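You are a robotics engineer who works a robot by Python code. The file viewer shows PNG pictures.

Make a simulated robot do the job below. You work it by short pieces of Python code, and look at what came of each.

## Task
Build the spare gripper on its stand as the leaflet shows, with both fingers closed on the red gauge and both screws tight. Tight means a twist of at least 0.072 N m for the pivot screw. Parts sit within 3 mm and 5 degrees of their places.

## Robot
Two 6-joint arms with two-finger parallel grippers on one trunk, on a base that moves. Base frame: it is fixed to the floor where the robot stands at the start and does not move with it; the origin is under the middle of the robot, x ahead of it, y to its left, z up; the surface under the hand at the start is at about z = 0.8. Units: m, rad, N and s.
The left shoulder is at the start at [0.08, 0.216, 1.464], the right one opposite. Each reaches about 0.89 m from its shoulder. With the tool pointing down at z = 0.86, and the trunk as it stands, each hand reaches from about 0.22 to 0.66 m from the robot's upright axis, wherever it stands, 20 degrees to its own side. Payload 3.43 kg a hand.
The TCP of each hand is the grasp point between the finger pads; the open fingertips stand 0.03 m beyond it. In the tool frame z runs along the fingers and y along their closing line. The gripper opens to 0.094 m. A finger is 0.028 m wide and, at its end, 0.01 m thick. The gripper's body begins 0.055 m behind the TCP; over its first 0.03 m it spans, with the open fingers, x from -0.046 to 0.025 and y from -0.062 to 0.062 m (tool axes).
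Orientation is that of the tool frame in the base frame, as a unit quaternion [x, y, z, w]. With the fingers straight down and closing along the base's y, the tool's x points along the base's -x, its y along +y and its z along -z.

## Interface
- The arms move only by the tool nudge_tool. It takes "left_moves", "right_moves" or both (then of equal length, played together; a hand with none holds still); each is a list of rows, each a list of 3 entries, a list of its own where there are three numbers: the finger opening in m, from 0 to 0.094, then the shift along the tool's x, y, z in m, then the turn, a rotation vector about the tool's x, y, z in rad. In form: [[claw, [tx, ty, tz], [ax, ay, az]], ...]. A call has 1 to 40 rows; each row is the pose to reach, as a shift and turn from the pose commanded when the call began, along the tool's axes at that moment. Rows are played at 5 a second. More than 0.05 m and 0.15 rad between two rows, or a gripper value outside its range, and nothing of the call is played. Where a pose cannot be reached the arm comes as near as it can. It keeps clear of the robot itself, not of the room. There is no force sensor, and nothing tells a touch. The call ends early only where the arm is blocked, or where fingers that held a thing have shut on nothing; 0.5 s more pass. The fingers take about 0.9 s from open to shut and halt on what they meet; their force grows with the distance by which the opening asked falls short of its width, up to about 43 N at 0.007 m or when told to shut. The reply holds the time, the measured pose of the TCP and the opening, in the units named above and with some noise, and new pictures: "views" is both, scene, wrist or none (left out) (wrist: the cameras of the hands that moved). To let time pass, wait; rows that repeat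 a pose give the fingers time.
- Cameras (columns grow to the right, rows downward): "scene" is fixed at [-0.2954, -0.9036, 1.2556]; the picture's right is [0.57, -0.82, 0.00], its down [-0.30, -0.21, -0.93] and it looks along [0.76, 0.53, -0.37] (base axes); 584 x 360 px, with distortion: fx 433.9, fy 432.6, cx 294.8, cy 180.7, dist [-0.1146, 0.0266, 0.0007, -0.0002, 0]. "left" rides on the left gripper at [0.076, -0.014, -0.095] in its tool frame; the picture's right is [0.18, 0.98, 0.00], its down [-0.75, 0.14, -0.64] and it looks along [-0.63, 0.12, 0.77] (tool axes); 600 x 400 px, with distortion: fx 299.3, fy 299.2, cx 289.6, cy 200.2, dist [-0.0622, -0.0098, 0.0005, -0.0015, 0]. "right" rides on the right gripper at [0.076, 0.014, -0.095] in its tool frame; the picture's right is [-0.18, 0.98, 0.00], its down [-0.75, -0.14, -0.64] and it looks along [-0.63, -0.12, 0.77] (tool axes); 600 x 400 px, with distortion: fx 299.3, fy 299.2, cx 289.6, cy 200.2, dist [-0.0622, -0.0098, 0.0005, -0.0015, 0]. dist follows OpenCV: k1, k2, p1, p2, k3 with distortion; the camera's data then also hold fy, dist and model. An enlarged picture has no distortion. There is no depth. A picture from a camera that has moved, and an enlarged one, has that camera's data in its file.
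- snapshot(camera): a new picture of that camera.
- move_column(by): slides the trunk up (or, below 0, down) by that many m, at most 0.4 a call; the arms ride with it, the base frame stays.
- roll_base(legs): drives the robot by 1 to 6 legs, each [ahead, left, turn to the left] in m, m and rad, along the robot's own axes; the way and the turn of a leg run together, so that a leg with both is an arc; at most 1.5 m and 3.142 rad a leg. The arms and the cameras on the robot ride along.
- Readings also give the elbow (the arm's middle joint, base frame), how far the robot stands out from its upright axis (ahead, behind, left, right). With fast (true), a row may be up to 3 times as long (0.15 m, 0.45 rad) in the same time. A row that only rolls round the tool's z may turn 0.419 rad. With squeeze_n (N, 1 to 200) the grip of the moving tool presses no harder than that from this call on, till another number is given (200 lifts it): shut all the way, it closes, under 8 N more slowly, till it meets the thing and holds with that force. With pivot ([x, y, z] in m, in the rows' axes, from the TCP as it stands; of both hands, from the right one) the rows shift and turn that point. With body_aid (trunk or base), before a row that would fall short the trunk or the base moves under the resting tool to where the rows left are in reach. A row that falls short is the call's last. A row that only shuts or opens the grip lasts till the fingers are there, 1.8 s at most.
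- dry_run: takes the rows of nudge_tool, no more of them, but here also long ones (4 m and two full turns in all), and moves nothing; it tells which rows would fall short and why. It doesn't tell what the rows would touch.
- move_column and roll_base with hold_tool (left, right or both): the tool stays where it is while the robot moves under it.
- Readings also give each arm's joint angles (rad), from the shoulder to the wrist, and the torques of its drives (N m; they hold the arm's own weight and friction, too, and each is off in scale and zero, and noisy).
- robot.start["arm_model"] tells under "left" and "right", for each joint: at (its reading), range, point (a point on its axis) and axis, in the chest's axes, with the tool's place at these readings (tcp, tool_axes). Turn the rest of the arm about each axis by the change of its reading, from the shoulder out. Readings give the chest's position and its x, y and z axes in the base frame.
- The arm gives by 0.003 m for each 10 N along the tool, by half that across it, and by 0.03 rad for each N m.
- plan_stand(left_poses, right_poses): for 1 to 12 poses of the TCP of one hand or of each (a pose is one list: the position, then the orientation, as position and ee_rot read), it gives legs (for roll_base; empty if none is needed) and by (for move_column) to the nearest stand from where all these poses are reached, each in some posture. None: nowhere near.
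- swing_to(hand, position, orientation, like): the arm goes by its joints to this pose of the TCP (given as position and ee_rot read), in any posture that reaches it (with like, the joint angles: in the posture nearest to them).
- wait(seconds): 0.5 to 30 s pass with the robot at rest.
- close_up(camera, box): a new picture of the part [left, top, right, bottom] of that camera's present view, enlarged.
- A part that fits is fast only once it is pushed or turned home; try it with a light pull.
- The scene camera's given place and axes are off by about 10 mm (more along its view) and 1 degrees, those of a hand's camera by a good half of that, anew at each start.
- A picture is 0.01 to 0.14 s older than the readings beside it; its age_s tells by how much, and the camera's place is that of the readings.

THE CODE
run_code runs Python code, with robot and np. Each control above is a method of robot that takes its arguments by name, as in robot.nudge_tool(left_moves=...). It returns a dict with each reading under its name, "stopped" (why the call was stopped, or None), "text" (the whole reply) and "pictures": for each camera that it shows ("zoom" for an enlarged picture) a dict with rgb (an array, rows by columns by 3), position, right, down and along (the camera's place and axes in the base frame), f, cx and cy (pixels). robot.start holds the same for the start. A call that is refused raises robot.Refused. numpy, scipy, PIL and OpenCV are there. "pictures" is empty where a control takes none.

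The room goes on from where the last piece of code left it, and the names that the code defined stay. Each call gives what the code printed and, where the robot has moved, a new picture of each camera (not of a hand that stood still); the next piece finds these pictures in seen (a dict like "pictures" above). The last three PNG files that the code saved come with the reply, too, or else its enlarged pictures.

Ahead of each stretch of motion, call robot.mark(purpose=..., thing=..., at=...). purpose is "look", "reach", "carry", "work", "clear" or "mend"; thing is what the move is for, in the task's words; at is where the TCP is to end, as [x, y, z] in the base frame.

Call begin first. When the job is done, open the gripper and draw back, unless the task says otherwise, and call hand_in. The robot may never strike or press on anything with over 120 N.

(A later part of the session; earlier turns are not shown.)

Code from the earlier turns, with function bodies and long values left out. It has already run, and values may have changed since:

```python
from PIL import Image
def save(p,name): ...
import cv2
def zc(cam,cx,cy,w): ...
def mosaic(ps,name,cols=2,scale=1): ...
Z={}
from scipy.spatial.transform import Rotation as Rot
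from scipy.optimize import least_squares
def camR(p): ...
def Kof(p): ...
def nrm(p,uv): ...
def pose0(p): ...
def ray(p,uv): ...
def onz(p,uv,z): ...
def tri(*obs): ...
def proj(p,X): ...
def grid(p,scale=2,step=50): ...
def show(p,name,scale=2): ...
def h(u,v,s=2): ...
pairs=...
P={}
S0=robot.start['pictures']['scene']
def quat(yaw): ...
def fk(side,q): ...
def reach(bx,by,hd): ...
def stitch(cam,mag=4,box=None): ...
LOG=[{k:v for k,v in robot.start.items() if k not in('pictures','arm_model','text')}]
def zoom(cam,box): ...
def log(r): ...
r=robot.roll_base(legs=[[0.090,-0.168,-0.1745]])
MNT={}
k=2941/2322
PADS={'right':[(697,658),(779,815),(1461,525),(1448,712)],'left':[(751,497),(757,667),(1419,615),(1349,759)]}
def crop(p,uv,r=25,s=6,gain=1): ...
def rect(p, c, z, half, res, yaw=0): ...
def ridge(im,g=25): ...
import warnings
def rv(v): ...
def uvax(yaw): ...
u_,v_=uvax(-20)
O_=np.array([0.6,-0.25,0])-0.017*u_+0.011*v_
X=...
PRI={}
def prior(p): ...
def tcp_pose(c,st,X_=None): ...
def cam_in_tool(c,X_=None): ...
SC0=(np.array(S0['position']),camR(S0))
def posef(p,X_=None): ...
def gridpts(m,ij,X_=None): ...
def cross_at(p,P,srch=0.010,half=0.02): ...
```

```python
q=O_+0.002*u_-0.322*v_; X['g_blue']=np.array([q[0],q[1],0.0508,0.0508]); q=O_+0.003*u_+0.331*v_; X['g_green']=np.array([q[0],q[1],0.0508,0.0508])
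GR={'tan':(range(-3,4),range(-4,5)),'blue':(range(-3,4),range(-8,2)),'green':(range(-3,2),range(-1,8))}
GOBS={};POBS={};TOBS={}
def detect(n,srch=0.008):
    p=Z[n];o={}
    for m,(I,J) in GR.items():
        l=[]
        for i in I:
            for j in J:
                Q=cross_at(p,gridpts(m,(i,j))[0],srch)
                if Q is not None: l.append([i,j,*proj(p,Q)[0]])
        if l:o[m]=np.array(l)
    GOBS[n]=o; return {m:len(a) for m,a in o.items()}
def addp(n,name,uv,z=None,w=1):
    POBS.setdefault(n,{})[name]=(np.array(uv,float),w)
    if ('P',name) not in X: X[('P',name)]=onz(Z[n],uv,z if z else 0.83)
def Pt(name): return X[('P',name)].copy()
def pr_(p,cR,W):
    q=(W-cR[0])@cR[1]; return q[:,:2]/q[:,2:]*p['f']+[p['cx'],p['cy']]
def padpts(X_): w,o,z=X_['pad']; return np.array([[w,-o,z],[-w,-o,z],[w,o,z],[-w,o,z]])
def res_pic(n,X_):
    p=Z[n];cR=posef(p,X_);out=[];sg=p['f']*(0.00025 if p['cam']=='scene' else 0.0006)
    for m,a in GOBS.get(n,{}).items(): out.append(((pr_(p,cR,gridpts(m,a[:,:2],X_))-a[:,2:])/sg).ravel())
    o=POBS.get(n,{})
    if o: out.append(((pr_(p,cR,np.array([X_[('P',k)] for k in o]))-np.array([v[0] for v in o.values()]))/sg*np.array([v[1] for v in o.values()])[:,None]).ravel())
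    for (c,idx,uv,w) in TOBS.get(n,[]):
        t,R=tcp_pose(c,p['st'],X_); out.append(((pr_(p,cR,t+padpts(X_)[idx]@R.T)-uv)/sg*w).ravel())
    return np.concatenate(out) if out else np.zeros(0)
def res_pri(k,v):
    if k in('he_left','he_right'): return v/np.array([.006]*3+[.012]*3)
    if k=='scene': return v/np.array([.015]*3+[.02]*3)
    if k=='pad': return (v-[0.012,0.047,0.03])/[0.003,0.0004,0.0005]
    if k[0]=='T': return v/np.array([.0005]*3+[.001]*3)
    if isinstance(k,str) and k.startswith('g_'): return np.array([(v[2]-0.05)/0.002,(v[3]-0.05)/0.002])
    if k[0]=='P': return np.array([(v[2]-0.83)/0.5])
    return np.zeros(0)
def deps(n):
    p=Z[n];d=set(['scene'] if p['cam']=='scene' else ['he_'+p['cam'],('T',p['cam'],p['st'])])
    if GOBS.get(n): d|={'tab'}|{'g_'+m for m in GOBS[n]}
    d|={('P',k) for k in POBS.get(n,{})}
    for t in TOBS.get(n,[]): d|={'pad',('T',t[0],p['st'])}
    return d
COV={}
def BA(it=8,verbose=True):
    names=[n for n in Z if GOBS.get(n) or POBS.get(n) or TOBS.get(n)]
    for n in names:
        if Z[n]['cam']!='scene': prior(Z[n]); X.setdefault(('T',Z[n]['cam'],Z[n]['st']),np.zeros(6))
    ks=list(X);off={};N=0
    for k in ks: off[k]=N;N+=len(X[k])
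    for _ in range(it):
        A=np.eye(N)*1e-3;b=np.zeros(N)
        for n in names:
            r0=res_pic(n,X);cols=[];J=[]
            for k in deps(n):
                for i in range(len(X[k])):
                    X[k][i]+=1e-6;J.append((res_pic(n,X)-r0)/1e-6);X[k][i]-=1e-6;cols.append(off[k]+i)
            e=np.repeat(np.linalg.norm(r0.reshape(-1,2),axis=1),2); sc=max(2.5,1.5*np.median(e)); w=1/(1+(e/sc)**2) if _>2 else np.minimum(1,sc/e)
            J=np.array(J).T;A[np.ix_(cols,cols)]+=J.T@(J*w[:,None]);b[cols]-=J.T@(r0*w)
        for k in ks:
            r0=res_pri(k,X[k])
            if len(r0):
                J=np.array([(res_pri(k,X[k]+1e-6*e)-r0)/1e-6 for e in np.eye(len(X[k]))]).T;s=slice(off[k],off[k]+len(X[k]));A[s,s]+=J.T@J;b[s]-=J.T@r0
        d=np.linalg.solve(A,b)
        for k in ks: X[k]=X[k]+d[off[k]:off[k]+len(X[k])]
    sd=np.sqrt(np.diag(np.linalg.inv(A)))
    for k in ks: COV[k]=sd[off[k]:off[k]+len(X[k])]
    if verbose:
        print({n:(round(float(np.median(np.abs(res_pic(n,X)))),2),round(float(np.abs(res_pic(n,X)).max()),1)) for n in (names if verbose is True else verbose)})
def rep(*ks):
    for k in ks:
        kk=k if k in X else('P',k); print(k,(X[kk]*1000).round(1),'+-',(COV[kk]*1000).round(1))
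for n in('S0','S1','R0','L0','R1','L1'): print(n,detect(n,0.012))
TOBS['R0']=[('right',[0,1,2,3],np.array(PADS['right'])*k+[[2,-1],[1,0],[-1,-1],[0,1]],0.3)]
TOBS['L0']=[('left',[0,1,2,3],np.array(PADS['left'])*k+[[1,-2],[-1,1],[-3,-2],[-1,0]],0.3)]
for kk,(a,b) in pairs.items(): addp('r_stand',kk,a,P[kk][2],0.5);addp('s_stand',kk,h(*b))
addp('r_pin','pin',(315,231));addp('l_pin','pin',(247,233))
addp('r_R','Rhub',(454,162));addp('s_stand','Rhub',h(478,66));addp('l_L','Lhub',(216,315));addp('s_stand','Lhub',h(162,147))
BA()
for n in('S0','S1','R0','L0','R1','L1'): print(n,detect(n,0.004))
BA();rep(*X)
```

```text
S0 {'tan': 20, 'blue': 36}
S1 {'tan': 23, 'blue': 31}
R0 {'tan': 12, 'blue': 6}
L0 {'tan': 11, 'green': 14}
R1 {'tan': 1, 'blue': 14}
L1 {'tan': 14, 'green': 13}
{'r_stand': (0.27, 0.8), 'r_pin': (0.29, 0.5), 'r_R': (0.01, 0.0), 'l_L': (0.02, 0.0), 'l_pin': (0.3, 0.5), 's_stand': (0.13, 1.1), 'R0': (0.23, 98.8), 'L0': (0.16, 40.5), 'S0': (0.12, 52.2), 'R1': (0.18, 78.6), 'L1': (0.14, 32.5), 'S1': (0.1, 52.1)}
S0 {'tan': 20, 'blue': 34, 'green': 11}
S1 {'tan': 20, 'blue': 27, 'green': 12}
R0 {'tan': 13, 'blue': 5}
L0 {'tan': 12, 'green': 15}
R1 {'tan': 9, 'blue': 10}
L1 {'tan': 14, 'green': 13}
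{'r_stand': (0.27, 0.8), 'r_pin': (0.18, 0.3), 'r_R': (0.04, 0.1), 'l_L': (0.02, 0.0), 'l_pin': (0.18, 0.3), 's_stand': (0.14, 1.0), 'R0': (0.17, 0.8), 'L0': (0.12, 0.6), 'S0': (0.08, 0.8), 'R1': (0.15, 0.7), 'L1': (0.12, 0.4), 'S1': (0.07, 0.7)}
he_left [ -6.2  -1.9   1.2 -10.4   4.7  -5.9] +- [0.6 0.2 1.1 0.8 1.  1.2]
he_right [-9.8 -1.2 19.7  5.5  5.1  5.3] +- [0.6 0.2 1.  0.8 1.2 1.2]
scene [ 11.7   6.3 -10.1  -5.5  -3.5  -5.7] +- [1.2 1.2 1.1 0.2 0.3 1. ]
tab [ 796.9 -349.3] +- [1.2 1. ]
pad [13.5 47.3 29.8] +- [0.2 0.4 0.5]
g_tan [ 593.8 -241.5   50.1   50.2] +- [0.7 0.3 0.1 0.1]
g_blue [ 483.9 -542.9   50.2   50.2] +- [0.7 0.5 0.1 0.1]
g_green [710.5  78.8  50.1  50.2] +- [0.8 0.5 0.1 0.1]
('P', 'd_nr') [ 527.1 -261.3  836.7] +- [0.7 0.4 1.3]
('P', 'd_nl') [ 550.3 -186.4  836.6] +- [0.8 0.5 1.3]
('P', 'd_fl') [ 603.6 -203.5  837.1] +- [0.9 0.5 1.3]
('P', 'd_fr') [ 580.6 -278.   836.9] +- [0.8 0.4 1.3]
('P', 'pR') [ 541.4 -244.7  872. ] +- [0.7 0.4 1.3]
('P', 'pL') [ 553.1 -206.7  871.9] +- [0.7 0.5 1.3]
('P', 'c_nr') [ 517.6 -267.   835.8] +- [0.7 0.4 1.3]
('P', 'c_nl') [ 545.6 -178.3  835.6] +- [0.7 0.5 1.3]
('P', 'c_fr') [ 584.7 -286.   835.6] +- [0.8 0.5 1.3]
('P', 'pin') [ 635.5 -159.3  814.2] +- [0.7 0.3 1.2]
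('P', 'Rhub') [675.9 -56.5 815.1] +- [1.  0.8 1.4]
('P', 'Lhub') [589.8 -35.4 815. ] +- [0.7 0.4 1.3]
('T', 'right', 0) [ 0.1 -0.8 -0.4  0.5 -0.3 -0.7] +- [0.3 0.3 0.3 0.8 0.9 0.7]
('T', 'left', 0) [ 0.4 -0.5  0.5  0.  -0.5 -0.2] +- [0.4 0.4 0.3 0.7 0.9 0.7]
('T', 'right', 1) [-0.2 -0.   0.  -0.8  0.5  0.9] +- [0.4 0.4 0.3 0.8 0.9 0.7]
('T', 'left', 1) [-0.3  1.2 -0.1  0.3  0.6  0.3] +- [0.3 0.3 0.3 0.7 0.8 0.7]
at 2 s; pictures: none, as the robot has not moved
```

```python
_rp=res_pri
def res_pri(k,v):
    if isinstance(k,str) and k.startswith('g_'): return np.array([(v[2]-0.05)/0.00002,(v[3]-0.05)/0.00002])
    return _rp(k,v)
t,R=tcp_pose('right',0);print(proj(Z['s_fing'],t+padpts(X)@R.T)*2+0.5)
TOBS['s_fing']=[('right',[0,2,3],np.array([h(808,701),h(269,600),h(374,569)]),0.5)]
BA();rep('he_left','he_right','scene','tab','pad','pR','pL','c_nr','pin','Lhub','Rhub')
zt=X['tab'][0]
a=onz(Z['s_servo'],h(320,491),zt);b=onz(Z['s_servo'],h(711,572),zt);print(a,b,np.linalg.norm(a-b),np.degrees(np.arctan2(*(a-b)[1::-1]))-90)
def Rz(d): return Rot.from_euler('z',d,degrees=True).as_matrix()
def f(x):
    cx,cy,yaw,Lh,Wh,Hh,hf,Lf,sy,sh,hb=x
    M=np.array([[-Wh,Lh,0],[-Wh,-Lh,0],[-Wh,Lh,Hh],[-Wh,-Lh,Hh],[Wh,Lh,Hh],[Wh,-Lh,Hh],[-Wh+.001,Lf,hf],[-Wh+.001,-Lf,hf],[Wh-.001,Lf,hf],[Wh-.001,-Lf,hf],[0,sy,sh],[-Wh+.001,Lf,hb],[-Wh+.001,-Lf,hb]])
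    uv=np.array([h(*q) for q in[(319,491),(712,572),(370,212),(767,283),(371,118),(757,188),(290,252),(827,352),(294,167),(816,264),(688,148),(288,266),(824,369)]])
    return (proj(Z['s_servo'],M@Rz(yaw).T+[cx,cy,zt])-uv).ravel()
s=least_squares(f,[0.4,-0.8,14,0.02,0.01,0.036,0.03,0.027,-0.01,0.045,0.027]);print(s.x,np.abs(s.fun).max());SV=s.x
zd=Pt('c_nr')[2]; d=Pt('c_nl')-Pt('c_nr'); SY=np.degrees(np.arctan2(d[1],d[0]))-90; SO=(Pt('pL')+Pt('pR'))/2; print(SY,SO)
def tos(P): return (np.asarray(P)-[SO[0],SO[1],0])@Rz(SY)
def frs(P): return np.asarray(P,float)@Rz(SY).T+[SO[0],SO[1],0]
for uv in[(180,234),(294,248),(269,307),(160,294)]: print(tos(onz(Z['r_stand'],uv,zd)))
mosaic([rect(Z[n],frs([0.02,0,0]),zd,(0.05,0.06),0.0002,SY) for n in('s_stand','R0','L1')]+[zc('scene',330,108,100)],'a.png')
```

```text
[[796.4073 687.7158]
 [892.5243 649.4994]
 [266.802  591.9071]
 [368.9053 557.4584]]
{'r_stand': (0.27, 0.8), 'r_pin': (0.18, 0.3), 'r_R': (0.05, 0.1), 'l_L': (0.03, 0.0), 'l_pin': (0.19, 0.3), 's_stand': (0.15, 1.0), 's_fing': (0.47, 0.7), 'R0': (0.17, 0.9), 'L0': (0.15, 0.5), 'S0': (0.08, 0.9), 'R1': (0.21, 0.7), 'L1': (0.13, 0.5), 'S1': (0.09, 0.6)}
he_left [ -5.3  -2.1  -0.5 -10.2   5.1  -5.8] +- [0.3 0.2 0.7 0.8 1.  1.2]
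he_right [-8.8 -1.  18.2  5.4  5.3  5.3] +- [0.3 0.2 0.6 0.8 1.1 1.2]
scene [13.3  8.5 -9.1 -5.5 -3.6 -5.6] +- [0.7 0.9 0.7 0.2 0.3 1. ]
tab [ 799.6 -349.3] +- [0.7 1. ]
pad [13.7 48.  29.9] +- [0.1 0.2 0.5]
pR [ 540.2 -244.6  874.3] +- [0.5 0.4 0.8]
pL [ 551.8 -206.8  874.3] +- [0.5 0.5 0.8]
c_nr [ 516.5 -266.9  838.3] +- [0.4 0.4 0.8]
pin [ 634.  -159.6  816.8] +- [0.4 0.3 0.7]
Lhub [588.4 -36.1 817.6] +- [0.5 0.3 0.7]
Rhub [674.3 -57.1 817.7] +- [0.7 0.7 0.9]
[ 0.3902 -0.788   0.7996] [ 0.3998 -0.8267  0.7996] 0.03982984550109475 13.964777448538698
[ 0.4043 -0.8047 14.6537  0.0198  0.0097  0.0366  0.0291  0.0269 -0.0109  0.0457  0.0271] 1.6778106952172038
-17.53590436240593 [ 0.546  -0.2257  0.8743]
[ 0.0219 -0.0286  0.8383]
[0.0218 0.0123 0.8383]
[0.0426 0.0135 0.8383]
[ 0.0426 -0.0277  0.8383]
at 2 s; pictures: a.png
```

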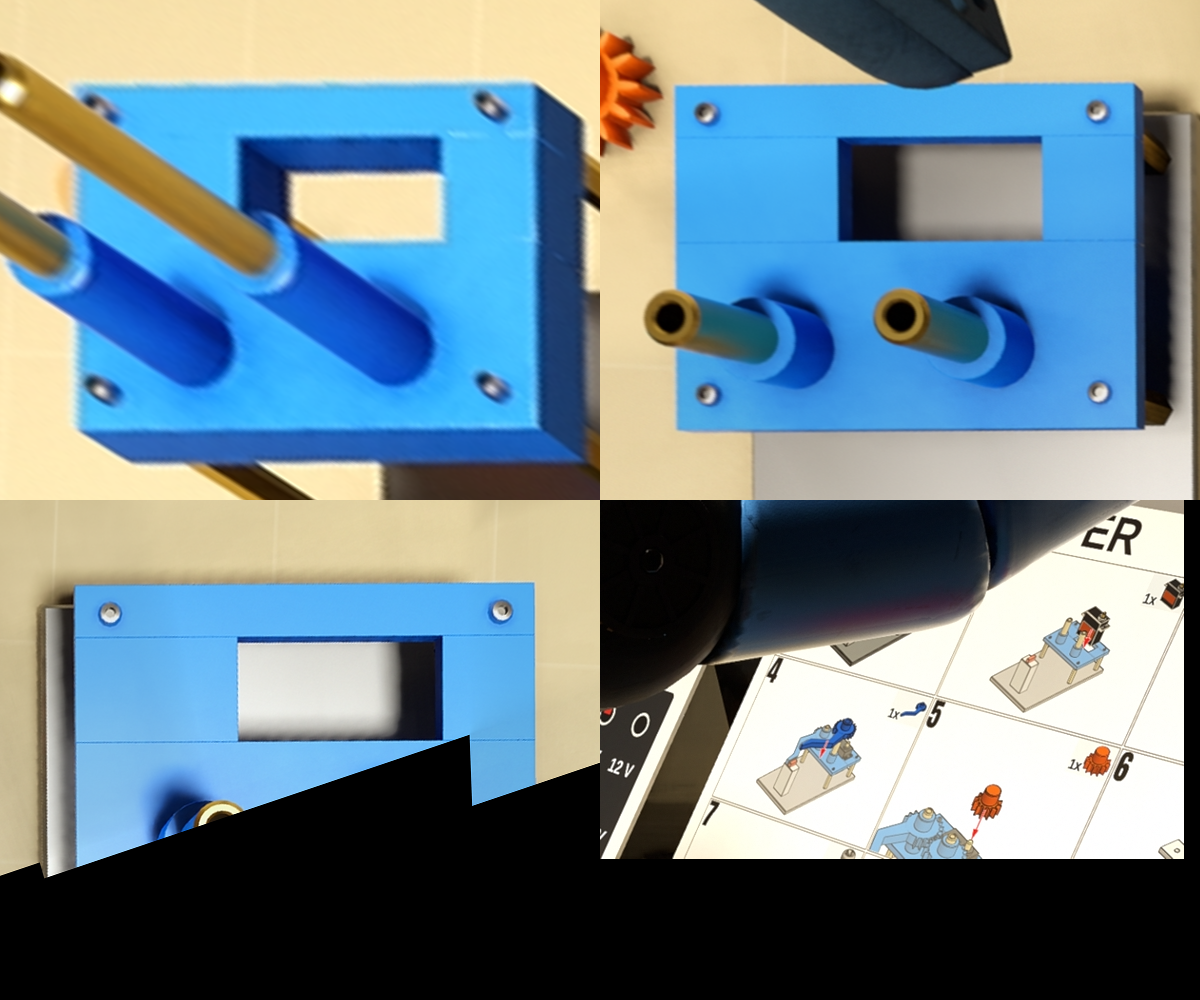

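```python
SY=-17.25
DOWN=np.diag([-1.,1,-1])
def yawof(R): M=R@DOWN; return np.degrees(np.arctan2(M[1,0],M[0,0]))
CMD={}
for c in('left','right'):
    t,R=tcp_pose(c,1); CMD[c]=np.array([*t,yawof(R),0.094]); print(CMD[c])
y0=(CMD['left'][3]+CMD['right'][3])/2; CMD['left'][3]=CMD['right'][3]=y0
def dense(start,wps,smooth=True):
    W=np.array([start]+[list(w) for w in wps],float)
    if smooth:
        for _ in range(4):
            if len(W)<3: break
            N=[W[0]]
            for i in range(len(W)-1):
                if i>0: N.append(0.75*W[i]+0.25*W[i+1])
                if i<len(W)-2: N.append(0.25*W[i]+0.75*W[i+1])
            W=np.array(N+[W[-1]])
    return W
def plan(left=None,right=None,v=0.042,w=7.8,n=None,smooth=True,hold=0):
    D={};cost=0
    for c,wps in(('left',left),('right',right)):
        if wps is None: continue
        W=dense(CMD[c],wps,smooth);d=np.diff(W,axis=0);s=np.r_[0,np.cumsum(np.maximum(np.linalg.norm(d[:,:3],axis=1)/v,np.abs(d[:,3])/w)+1e-9)];D[c]=(W,s);cost=max(cost,s[-1])
    def prof(n):
        i=np.arange(n)+0.5; return np.minimum(1,np.minimum(i+0.3,n-i+0.1)/2.3)
    if n is None:
        n=1
        while prof(n).sum()<cost: n+=1
    fr=np.cumsum(prof(n));fr/=fr[-1]
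    return {c:np.array([[np.interp(x*s[-1],s,W[:,j]) for j in range(5)] for x in list(fr)+[1]*hold]) for c,(W,s) in D.items()}
def rows(c,T):
    R=Rz(CMD[c][3])@DOWN
    return [[float(np.clip(q[4],0,0.094)),(R.T@(q[:3]-CMD[c][:3])).tolist(),[0.,0.,float(-np.radians(q[3]-CMD[c][3]))]] for q in T]
def dry(T): return robot.dry_run(**{c+'_moves':rows(c,t) for c,t in T.items()})['text']
def play(T,quiet=False,**kw):
    r=robot.nudge_tool(**{c+'_moves':rows(c,t) for c,t in T.items()},**kw); d=log(r)
    for c,t in T.items(): CMD[c]=np.array(t[-1])
    d['cmd']={c:CMD[c].copy() for c in CMD}
    if r['stopped']: print('STOPPED',r['text'])
    if not quiet:
      for c in T:
        R=Rot.from_quat(r[c+'_ee_rot']).as_matrix()
        print(len(LOG)-1,c,'t',r['time'],'cmd',CMD[c],'err mm',((r[c+'_position']-CMD[c][:3])*1000).round(1),'yaw %.2f'%yawof(R),'tilt',R[:2,2].round(3),'open',r[c+'_opening'],'tq',r[c+'_joint torques'],'trunk',r['trunk travel left (down, up)'][1])
    return r
def go(left=None,right=None,v=0.042,w=7.8,n=None,smooth=True,hold=0,**kw):
    T=plan(left,right,v,w,n,smooth,hold); t=dry(T)
    if 'every row is in reach' not in t: raise RuntimeError(t)
    return play(T,**kw)
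sv=np.array([0.4043,-0.8047]); Lh=Pt('Lhub')
robot.mark(purpose='reach',thing='servo',at=[*sv,0.86])
r=go(right=[[*sv,0.96,14.3,0.06],[*sv,0.895,14.3,0.054]],left=[[Lh[0],Lh[1],0.97,-50,0.032]])
```

```text
[ 0.6074 -0.1577  1.0249 -9.8378  0.094 ]
[ 0.536  -0.6226  1.0247 -9.7936  0.094 ]
2 left t 4.7 cmd [  0.5884  -0.0361   0.97   -50.       0.032 ] err mm [1.  2.4 1.1] yaw -49.65 tilt [-0.004 -0.   ] open 0.0313 tq [-0.49, 10.24, 0.41, 4.6, -0.03, -0.01, 0.06] trunk 0.045
2 right t 4.7 cmd [ 0.4043 -0.8047  0.895  14.3     0.054 ] err mm [-1.5  2.2  0. ] yaw 14.25 tilt [-0.002  0.002] open 0.0546 tq [-0.63, 19.62, 0.09, 8.56, -0.04, -0.01, 0.01] trunk 0.045
at 5 s; pictures: scene, right, left
```

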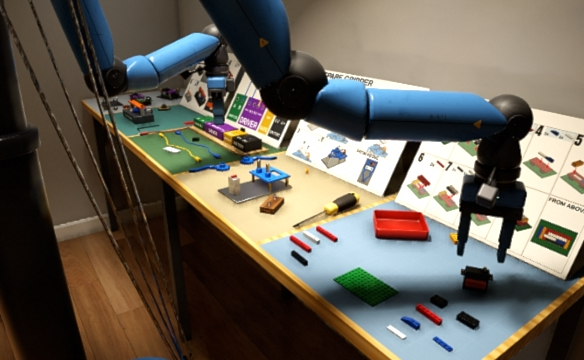

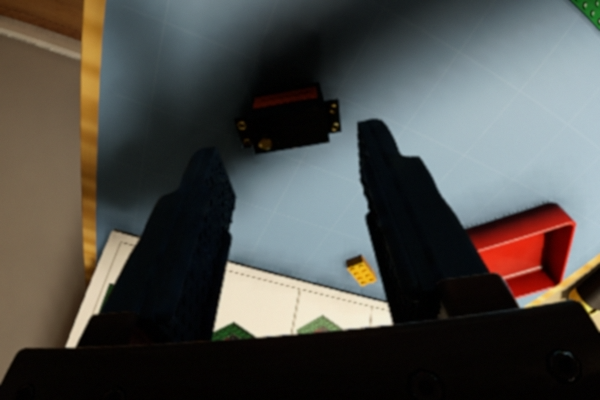

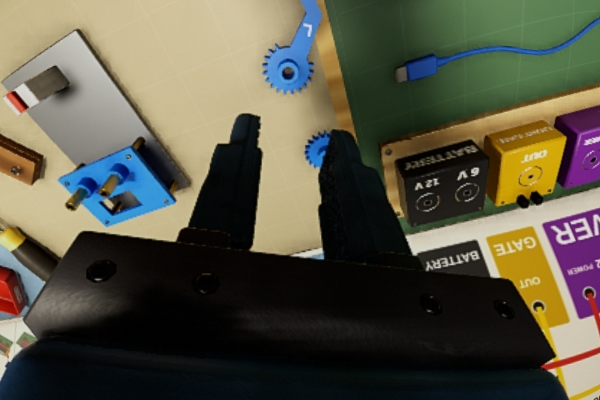

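```python
def base(cam):
    p=robot.snapshot(camera=cam)['pictures'][cam];p['cam']=cam;p['st']=len(LOG)-1;return p
def zat(cam,P,w):
    p=base(cam);q=proj(p,P)[0];H,W=p['rgb'].shape[:2];hh=w*H/W
    return zc(cam,np.clip(q[0],w/2,W-w/2),np.clip(q[1],hh/2,H-hh/2),w)
def gam(im,g): return (255*(np.asarray(im)/255.)**(1/g)).astype('uint8')
def over(p,pts=(),lines=(),s=2,g=1,col=(0,255,0)):
    im=gam(grid(p,s),g).copy()
    for P in pts:
        q=(proj(p,P)[0]+0.5)*s-0.5; cv2.circle(im,tuple((q*16).round().astype(int).tolist()),24,(255,0,255),-1,cv2.LINE_AA,4)
    for L in lines:
        q=(proj(p,L)+0.5)*s-0.5; cv2.polylines(im,[(q*16).round().astype(np.int32)],False,col,1,cv2.LINE_AA,4)
    return im
def sav(im,name): Image.fromarray(np.asarray(im).astype('uint8')).save(name)
Z['R2']=stitch('right',4,[100,0,600,290]);Z['L2']=stitch('left',4,[0,0,600,250]);print(detect('R2',0.005),detect('L2',0.005))
BA(verbose=['R2','L2']);rep('he_left','he_right','scene','tab',('T','right',2),('T','left',2))
Z['r2_sv']=zat('right',[*sv,0.825],130);Z['s2_sv']=zat('scene',[*sv,0.85],120);Z['l2_st']=zat('left',frs([0.015,0,0.845]),150)
s=least_squares(f,SV);SV=s.x;print(SV)
def box(c,yaw,hx,hy,z0,z1):
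    q=np.array([[-hx,-hy],[hx,-hy],[hx,hy],[-hx,hy],[-hx,-hy]]);T=lambda z:np.c_[q,np.full(5,z)]@Rz(yaw).T+[c[0],c[1],0]
    return [T(z0),T(z1)]+[np.array([T(z0)[i],T(z1)[i]]) for i in range(4)]
def padlines(c,st,op=None):
    t,R=tcp_pose(c,st);o=(op if op else LOG[st][c+'_opening'])/2+X['pad'][1]-0.047;w,_,z=X['pad']
    return [t+np.array([[w,s*o,z-0.01],[w,s*o,z],[-w,s*o,z],[-w,s*o,z-0.01]])@R.T for s in(-1,1)]
zt=X['tab'][0];B=box(SV[:2],SV[2],0.01,0.02,zt,zt+0.0366)
sav(over(Z['r2_sv'],lines=B,g=1.8),'a.png');sav(over(Z['s2_sv'],lines=B+padlines('right',2),g=1.3),'b.png')
STP=['d_nr','d_nl','d_fl','d_fr','pR','pL','c_nr','c_nl','c_fr']
sav(over(Z['l2_st'],pts=[Pt(k) for k in STP]),'c.png')
print(tcp_pose('right',2),tcp_pose('left',2))
```

```text
{'blue': 10} {'tan': 19, 'green': 8}
{'R2': (0.37, 15.6), 'L2': (0.19, 1.1)}
he_left [ -5.5  -2.   -0.1 -10.3   4.9  -4.6] +- [0.3 0.2 0.7 0.6 0.8 0.9]
he_right [-8.9 -1.  18.2  5.   5.   6.2] +- [0.3 0.2 0.6 0.7 1.  0.9]
scene [13.1  9.6 -9.3 -5.5 -3.6 -6.4] +- [0.5 0.6 0.7 0.1 0.3 0.7]
tab [ 799.4 -350.1] +- [0.6 0.7]
('T', 'right', 2) [ 0.  -0.9  0.5  0.5 -0.2 -0.5] +- [0.4 0.3 0.3 0.7 0.9 0.7]
('T', 'left', 2) [-0.3 -0.4 -0.4  0.1 -0.1 -1. ] +- [0.3 0.3 0.3 0.7 0.8 0.6]
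[ 0.4038 -0.8043 14.608   0.0198  0.0097  0.0366  0.0291  0.0268 -0.0109  0.0456  0.0271]
(array([ 0.4032, -0.8028,  0.8957]), array([[-0.969 , -0.2472, -0.0038],
       [-0.2472,  0.969 ,  0.0028],
       [ 0.003 ,  0.0037, -1.    ]])) (array([ 0.5882, -0.0339,  0.9707]), array([[-0.6458,  0.7635, -0.0046],
       [ 0.7635,  0.6458, -0.0006],
       [ 0.0025, -0.0039, -1.    ]]))
at 5 s; pictures: a.png, b.png, c.png
```

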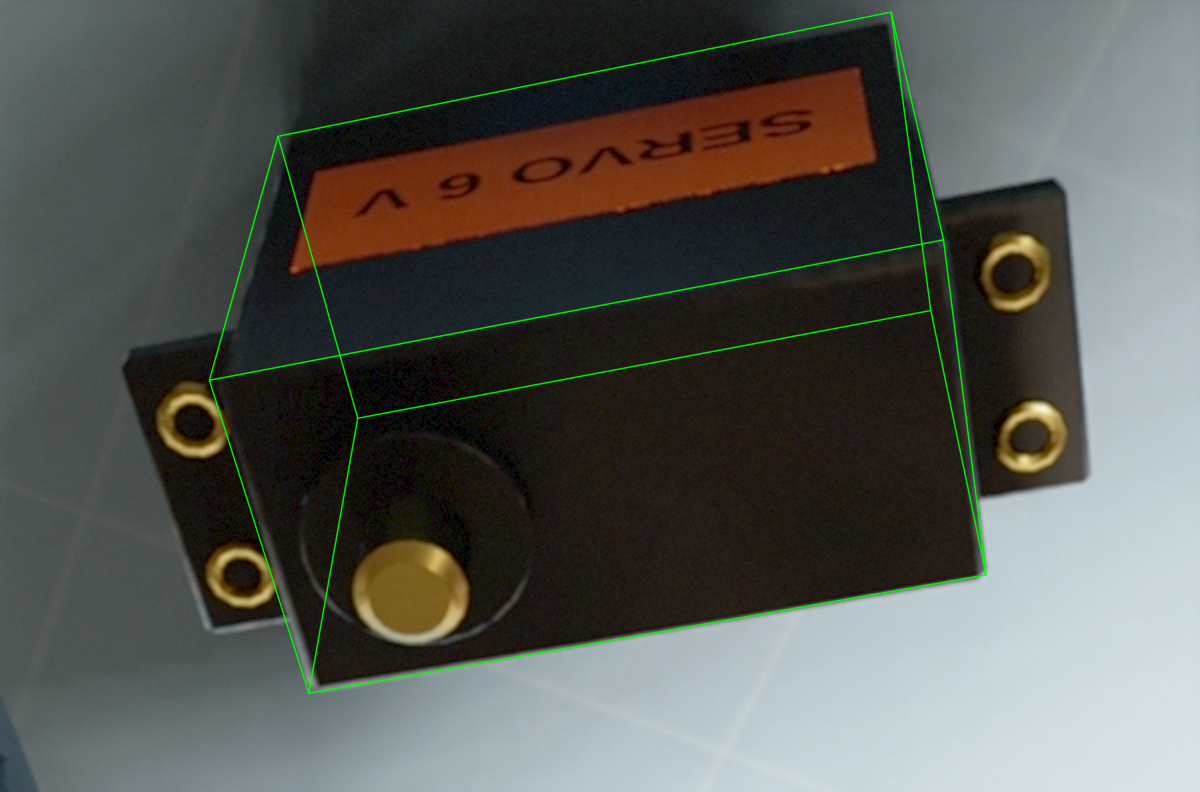

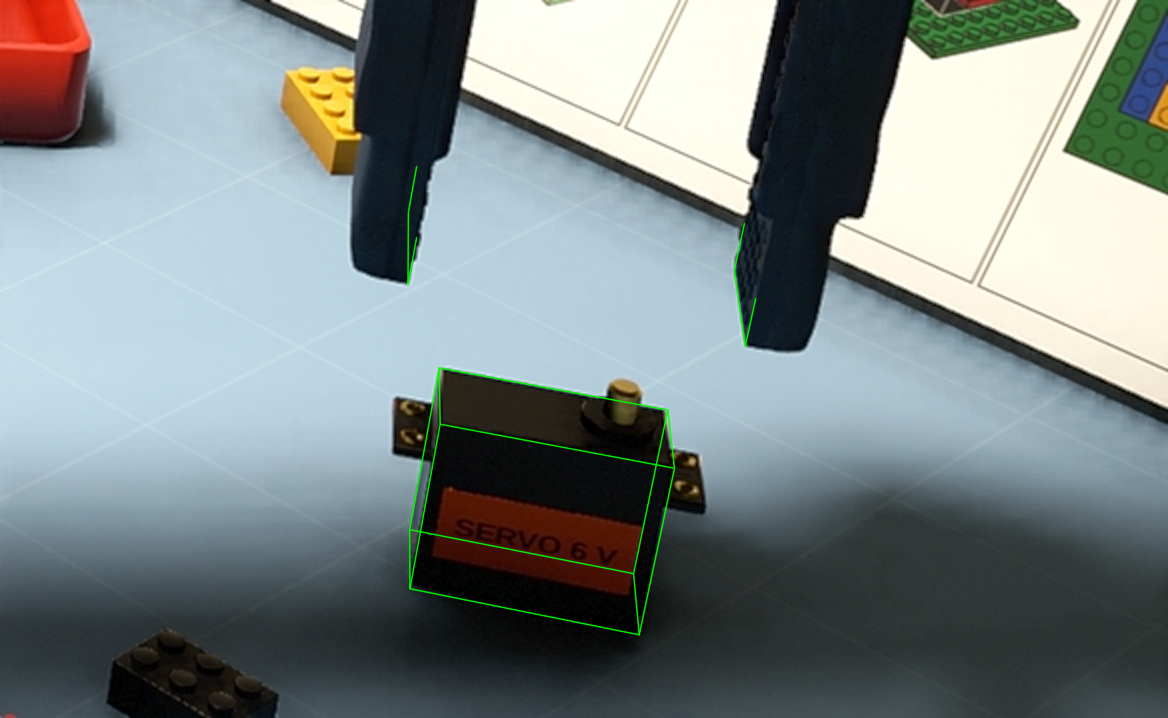

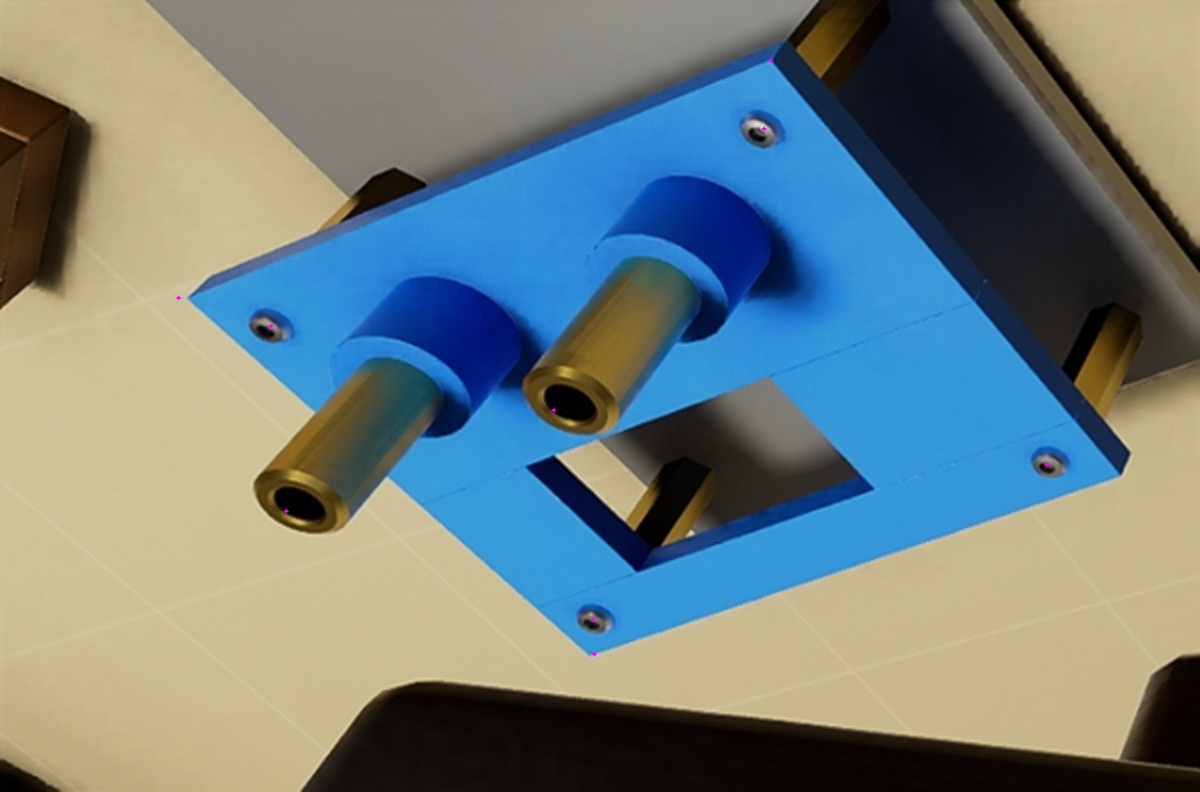

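```python
def addm(n,d,s=2,z=None,w=1):
    for kk,uv in d.items(): addp(n,kk,h(*uv,s),z,w)
addm('l2_st',dict(d_nr=(267,327),d_nl=(758,133),d_fl=(1047,465),d_fr=(592,621),pR=(298,503),pL=(569,403),c_nr=(188,297),c_nl=(772,61),c_fr=(591,657),c_fl=(1120,476),s_nl=(772,378),s_fl=(874,489),s_fr=(638,571),s_nr=(526,466)),z=0.838)
addm('r_stand',dict(s_nr=(180,234),s_nl=(294,248),s_fl=(268,307),s_fr=(159,294),c_fl=(338,344)),1,w=0.5)
addm('s_stand',dict(s_fl=(833,230),s_fr=(947,285),s_nr=(874,305)))
addm('r2_sv',dict(v_rn=(193,421),v_rf=(241,576),v_ln=(1015,273),v_lf=(1032,437),v_sh=(411,597),v_br=(315,172),v_tr=(289,274),v_bl=(860,68),v_tl=(876,161)),w=0.6)
addm('s_servo',dict(v_lf=(322,186),v_ln=(322,234),v_rf=(787,274),v_rn=(793,325),v_sh=(688,148),v_tl=(378,323),v_bl=(356,440),v_tr=(718,390),v_br=(693,509)))
BA(verbose=['R2','L2','l2_st','r2_sv','s_servo','r_stand','s_stand'])
def upstand():
    global SY,SO
    d=Pt('c_nl')-Pt('c_nr')+Pt('c_fl')-Pt('c_fr')+Pt('d_nl')-Pt('d_nr')+Pt('d_fl')-Pt('d_fr'); SY=np.degrees(np.arctan2(d[1],d[0]))-90; SO=(Pt('pL')+Pt('pR'))/2
upstand();print(SY,SO,X['tab'])
STP+=['c_fl','s_nl','s_fl','s_fr','s_nr']
for kk in STP: print(kk,tos(Pt(kk))*1000)
VP=['v_rn','v_rf','v_ln','v_lf','v_sh','v_br','v_tr','v_bl','v_tl']
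vc=np.mean([Pt(kk) for kk in VP[:4]],0);d=Pt('v_ln')+Pt('v_lf')-Pt('v_rn')-Pt('v_rf');vy=np.degrees(np.arctan2(d[1],d[0]))-90;print(vc,vy)
VM={kk:(Pt(kk)-[vc[0],vc[1],X['tab'][0]])@Rz(vy) for kk in VP}
for kk in VP: print(kk,VM[kk]*1000)
t,R=tcp_pose('right',2);tip=t+0.03*R[:,2];print(tip,yawof(R))
dl=np.array([vc[0],vc[1],X['tab'][0]+0.0303])-tip;print(dl)
tg=CMD['right'][:3]+dl;yw=CMD['right'][3]+vy-yawof(R)
robot.mark(purpose='reach',thing='servo',at=tg.tolist())
T=plan(right=[[*tg,yw,0.050]],n=4);T['right']=np.vstack([T['right'],[*tg,yw,0.0]]);r=play(T)
```

```text
{'R2': (0.36, 15.0), 'L2': (0.23, 1.0), 'l2_st': (0.21, 0.7), 'r2_sv': (0.09, 0.7), 's_servo': (0.15, 0.7), 'r_stand': (0.44, 2.0), 's_stand': (0.46, 5.8)}
-17.25823044965152 [ 0.5468 -0.2246  0.873 ] [ 0.7993 -0.3502]
d_nr [ -9.1267 -41.0424 839.2307]
d_nl [ -9.0572  36.8791 839.4197]
d_fl [ 46.89    36.8772 839.3764]
d_fr [ 46.8547 -41.0119 839.324 ]
pR [ -0.0532 -19.9394 873.0024]
pL [  0.0532  19.9394 872.8979]
c_nr [-15.8919 -48.3892 837.5645]
c_nl [-15.7084  43.8303 837.839 ]
c_fr [ 53.0559 -47.6387 838.2867]
c_fl [ 52.7677  44.1486 838.5693]
s_nl [ 21.9148  11.5506 837.9118]
s_fl [ 42.4597  11.4115 838.1009]
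s_fr [ 42.3569 -29.2799 838.0904]
s_nr [ 21.73   -29.5868 837.8903]
[ 0.4042 -0.804   0.8288] 14.193917857906769
v_rn [ -5.0931 -23.7273  29.4452]
v_rf [  5.0931 -23.7363  29.411 ]
v_ln [-5.0262 23.7214 29.4535]
v_lf [ 5.0262 23.7422 29.3721]
v_sh [ -0.2083 -10.9162  45.6927]
v_br [-10.2423 -17.1297   7.546 ]
v_tr [ -9.9885 -17.2548  22.7477]
v_bl [-10.2649  17.1289   7.7077]
v_tl [-10.2141  17.0624  22.9169]
[ 0.4031 -0.8028  0.8657] 14.331159347860776
[ 0.0011 -0.0013 -0.0361]
3 right t 7.0 cmd [ 0.4054 -0.806   0.8589 14.1628  0.    ] err mm [0.4 1.5 0.4] yaw 14.36 tilt [-0.002  0.002] open 0.0389 tq [-0.69, 20.3, 0.38, 8.2, 0.05, -0.04, 0.0] trunk 0.045
at 7 s; pictures: scene, right
```

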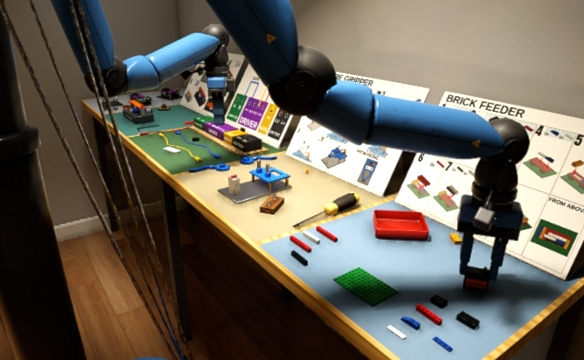

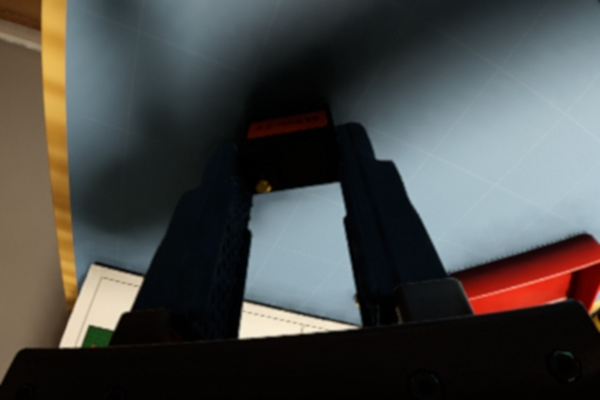

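```python
Z['s3_sv']=zat('scene',[*sv,0.83],80);Z['r3_sv']=zat('right',[*sv,0.825],150);Z['s3_st']=zat('scene',frs([0.018,0,0.852]),50)
mosaic([gam(Z['s3_sv']['rgb'],1.8),gam(Z['r3_sv']['rgb'],1.8)],'a.png')
sav(over(Z['s3_st'],pts=[Pt(k) for k in STP]),'b.png')
sav(over(Z['r_stand'],pts=[Pt(k) for k in STP],s=3)[250:1080,270:1400],'c.png')
```

```text
at 7 s; pictures: a.png, b.png, c.png
```

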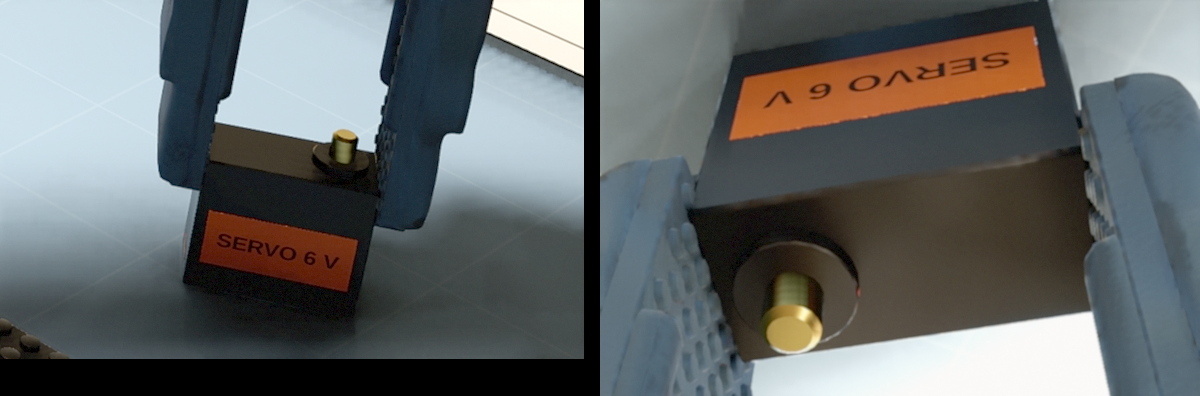

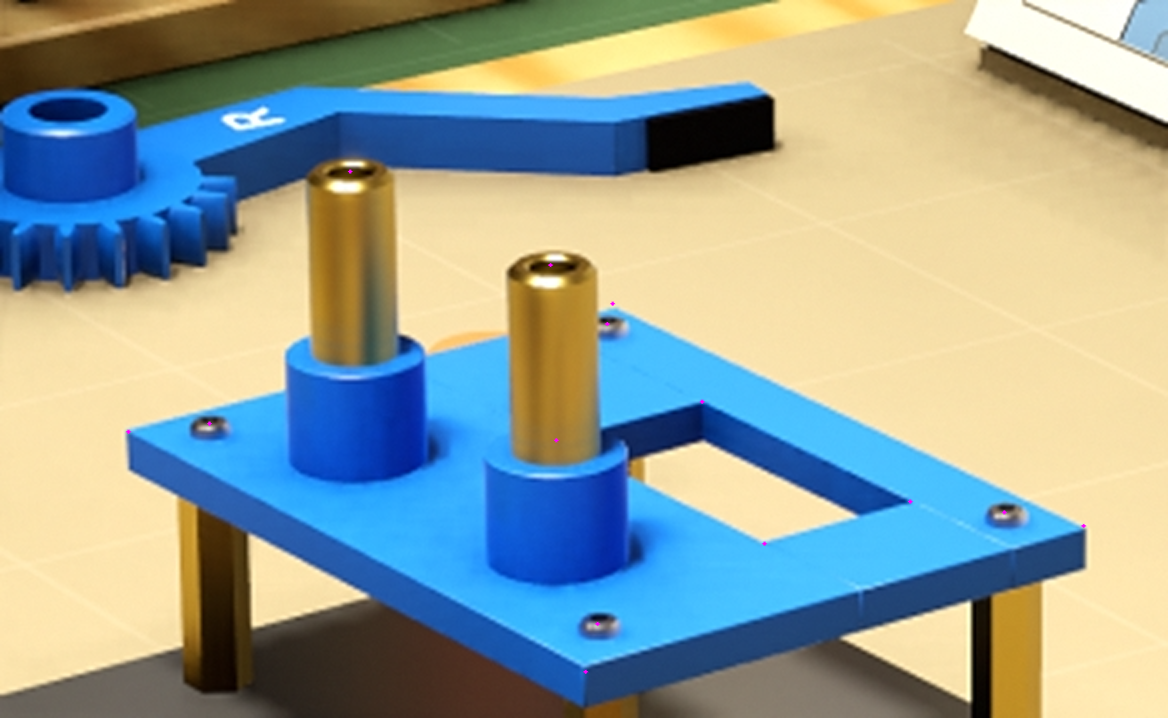

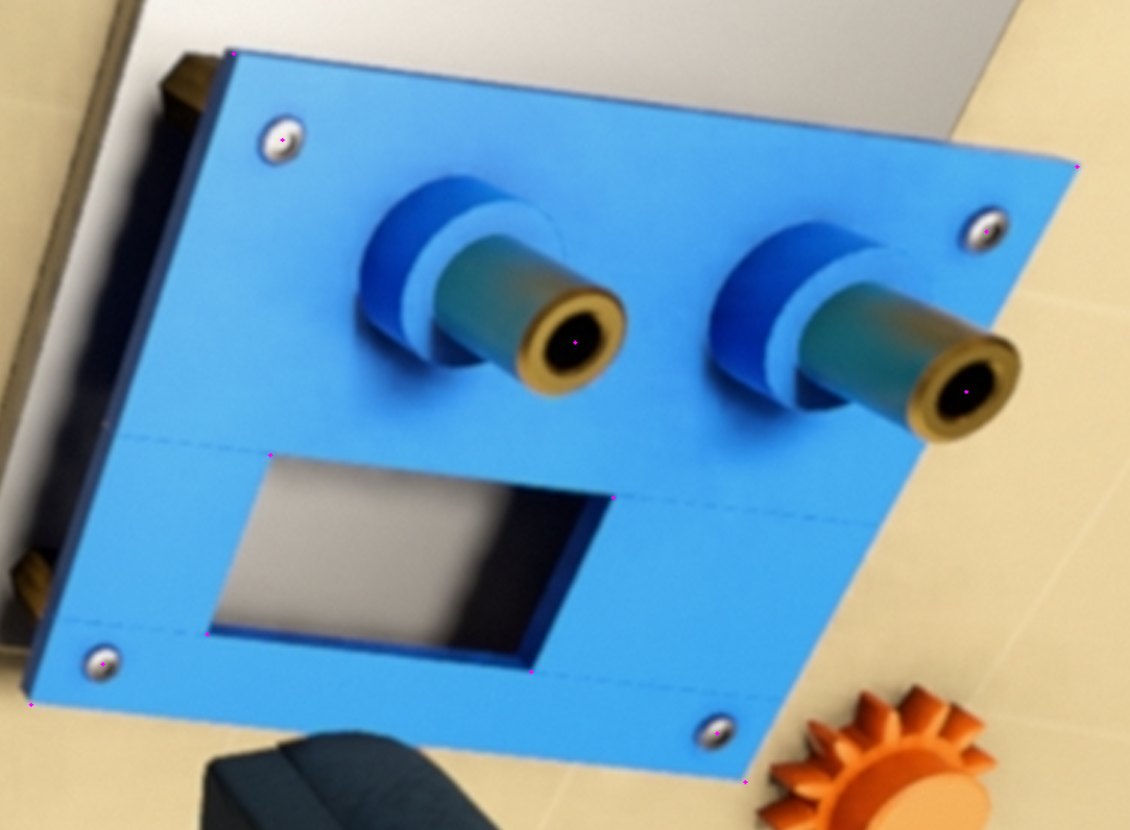

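```python
for kk in STP: POBS['s_stand'].pop(kk,None)
addm('s3_st',dict(d_nr=(599,623),d_nl=(209,424),d_fl=(608,323),d_fr=(1006,512),pR=(552,266),pL=(350,171),c_nr=(585,666),c_nl=(128,433),c_fr=(1084,527),c_fl=(614,307),s_fl=(702,403),s_fr=(911,502),s_nr=(766,544)))
addm('r_stand',{kk:(a+270,b+250) for kk,(a,b) in dict(c_nr=(237,53),c_nl=(1080,164),c_fr=(33,702),c_fl=(744,780),s_nr=(272,455),s_nl=(614,496),s_fl=(531,671),s_fr=(207,635),pR=(574,342),pL=(966,391)).items()},3,w=0.6)
BA(verbose=['l2_st','r_stand','s3_st']);upstand();print(SY,SO)
for kk in STP: print(kk,(tos(Pt(kk))*1000).round(1),end=';')
slot=frs([0.032,-0.009,0.838]);print(slot)
tg=np.array([slot[0]+0.0005,slot[1]-0.0012,0.9035]);c0=CMD['right']
robot.mark(purpose='carry',thing='servo',at=[slot[0],slot[1],0.871])
a=frs([0.032,-0.05,0.945])
r=go(right=[[c0[0],c0[1],0.94,14,0],[c0[0]+0.02,c0[1]+0.06,0.95,11,0],[*a,SY,0],[tg[0],tg[1],0.935,SY,0],[*tg,SY,0]])
Z['r4']=zat('right',frs([0.018,-0.004,0.85]),290);Z['l4']=zat('left',frs([0.02,-0.005,0.848]),130);Z['s4']=zat('scene',frs([0.018,0,0.852]),50)
sav(over(Z['r4'],pts=[Pt(k) for k in STP],g=1.4),'a.png');sav(over(Z['l4'],pts=[Pt(k) for k in STP],g=1.4),'b.png');sav(over(Z['s4'],pts=[Pt(k) for k in STP],g=1.4),'c.png')
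```

```text
{'l2_st': (0.14, 0.8), 'r_stand': (0.33, 0.9), 's3_st': (0.41, 0.9)}
-17.236337101936343 [ 0.5468 -0.2246  0.8728]
d_nr [ -9.1 -41.  839.2];d_nl [ -9.   36.9 839.5];d_fl [ 46.9  36.9 839.4];d_fr [ 46.9 -41.1 839.3];pR [ -0.1 -20.  872.8];pL [  0.1  20.  872.8];c_nr [-15.9 -48.  837.8];c_nl [-15.8  44.  837.9];c_fr [ 53.  -47.6 838.3];c_fl [ 52.8  44.  838.3];s_nl [ 21.9  11.6 837.9];s_fl [ 42.4  11.4 838. ];s_fr [ 42.4 -29.3 838. ];s_nr [ 21.7 -29.5 837.9];[ 0.5747 -0.2427  0.838 ]
STOPPED time: 8.5
left_position: [0.5891, -0.0336, 0.9713]
left_ee_rot: [0.42, 0.908, -0.001, -0.002]
left_opening: 0.0313
left_joint angles: [0.023, 0.147, 0.0, 1.749, 0.003, -1.897, -0.719]
left_joint torques: [-0.36, 9.62, 1.02, 5.01, -0.01, 0.04, -0.06]
left_elbow: [0.2778, 0.0125, 1.1109]
right_position: [0.4221, -0.7579, 0.9493]
right_ee_rot: [-0.099, 0.995, 0.0, -0.001]
right_opening: 0.0001
right_joint angles: [0.695, 0.325, 0.0, 1.433, -0.002, -1.759, -1.065]
right_joint torques: [-0.03, 17.55, 0.08, 8.24, 0.12, -0.04, 0.02]
right_elbow: [0.2151, -0.5161, 1.1316]
right joints allow a turn about the tool's z of: [4.014, -1.92]
trunk travel left (down, up): [-0.795, 0.045]
robot x, y, heading: [0.0779, -0.1725, -0.167]
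stands out: [0.532, 0.401, 0.348, 0.571]
chest position: [0.075, -0.1739, 1.4634]
chest axes: [[0.9855, -0.1699, -0.0002], [0.1699, 0.9855, 0.0007], [0.0001, -0.0007, 1.0]]
stopped in row 4 (right hand): the held thing left the tool; the commanded pose is now the measured one
4 right t 8.5 cmd [  0.5752  -0.2439   0.9035 -17.2363   0.    ] err mm [-153.1 -514.    45.8] yaw 11.36 tilt [-0.002 -0.   ] open 0.0001 tq [-0.03, 17.55, 0.08, 8.24, 0.12, -0.04, 0.02] trunk 0.045
at 8 s; pictures: scene, right, a.png, b.png, c.png
```

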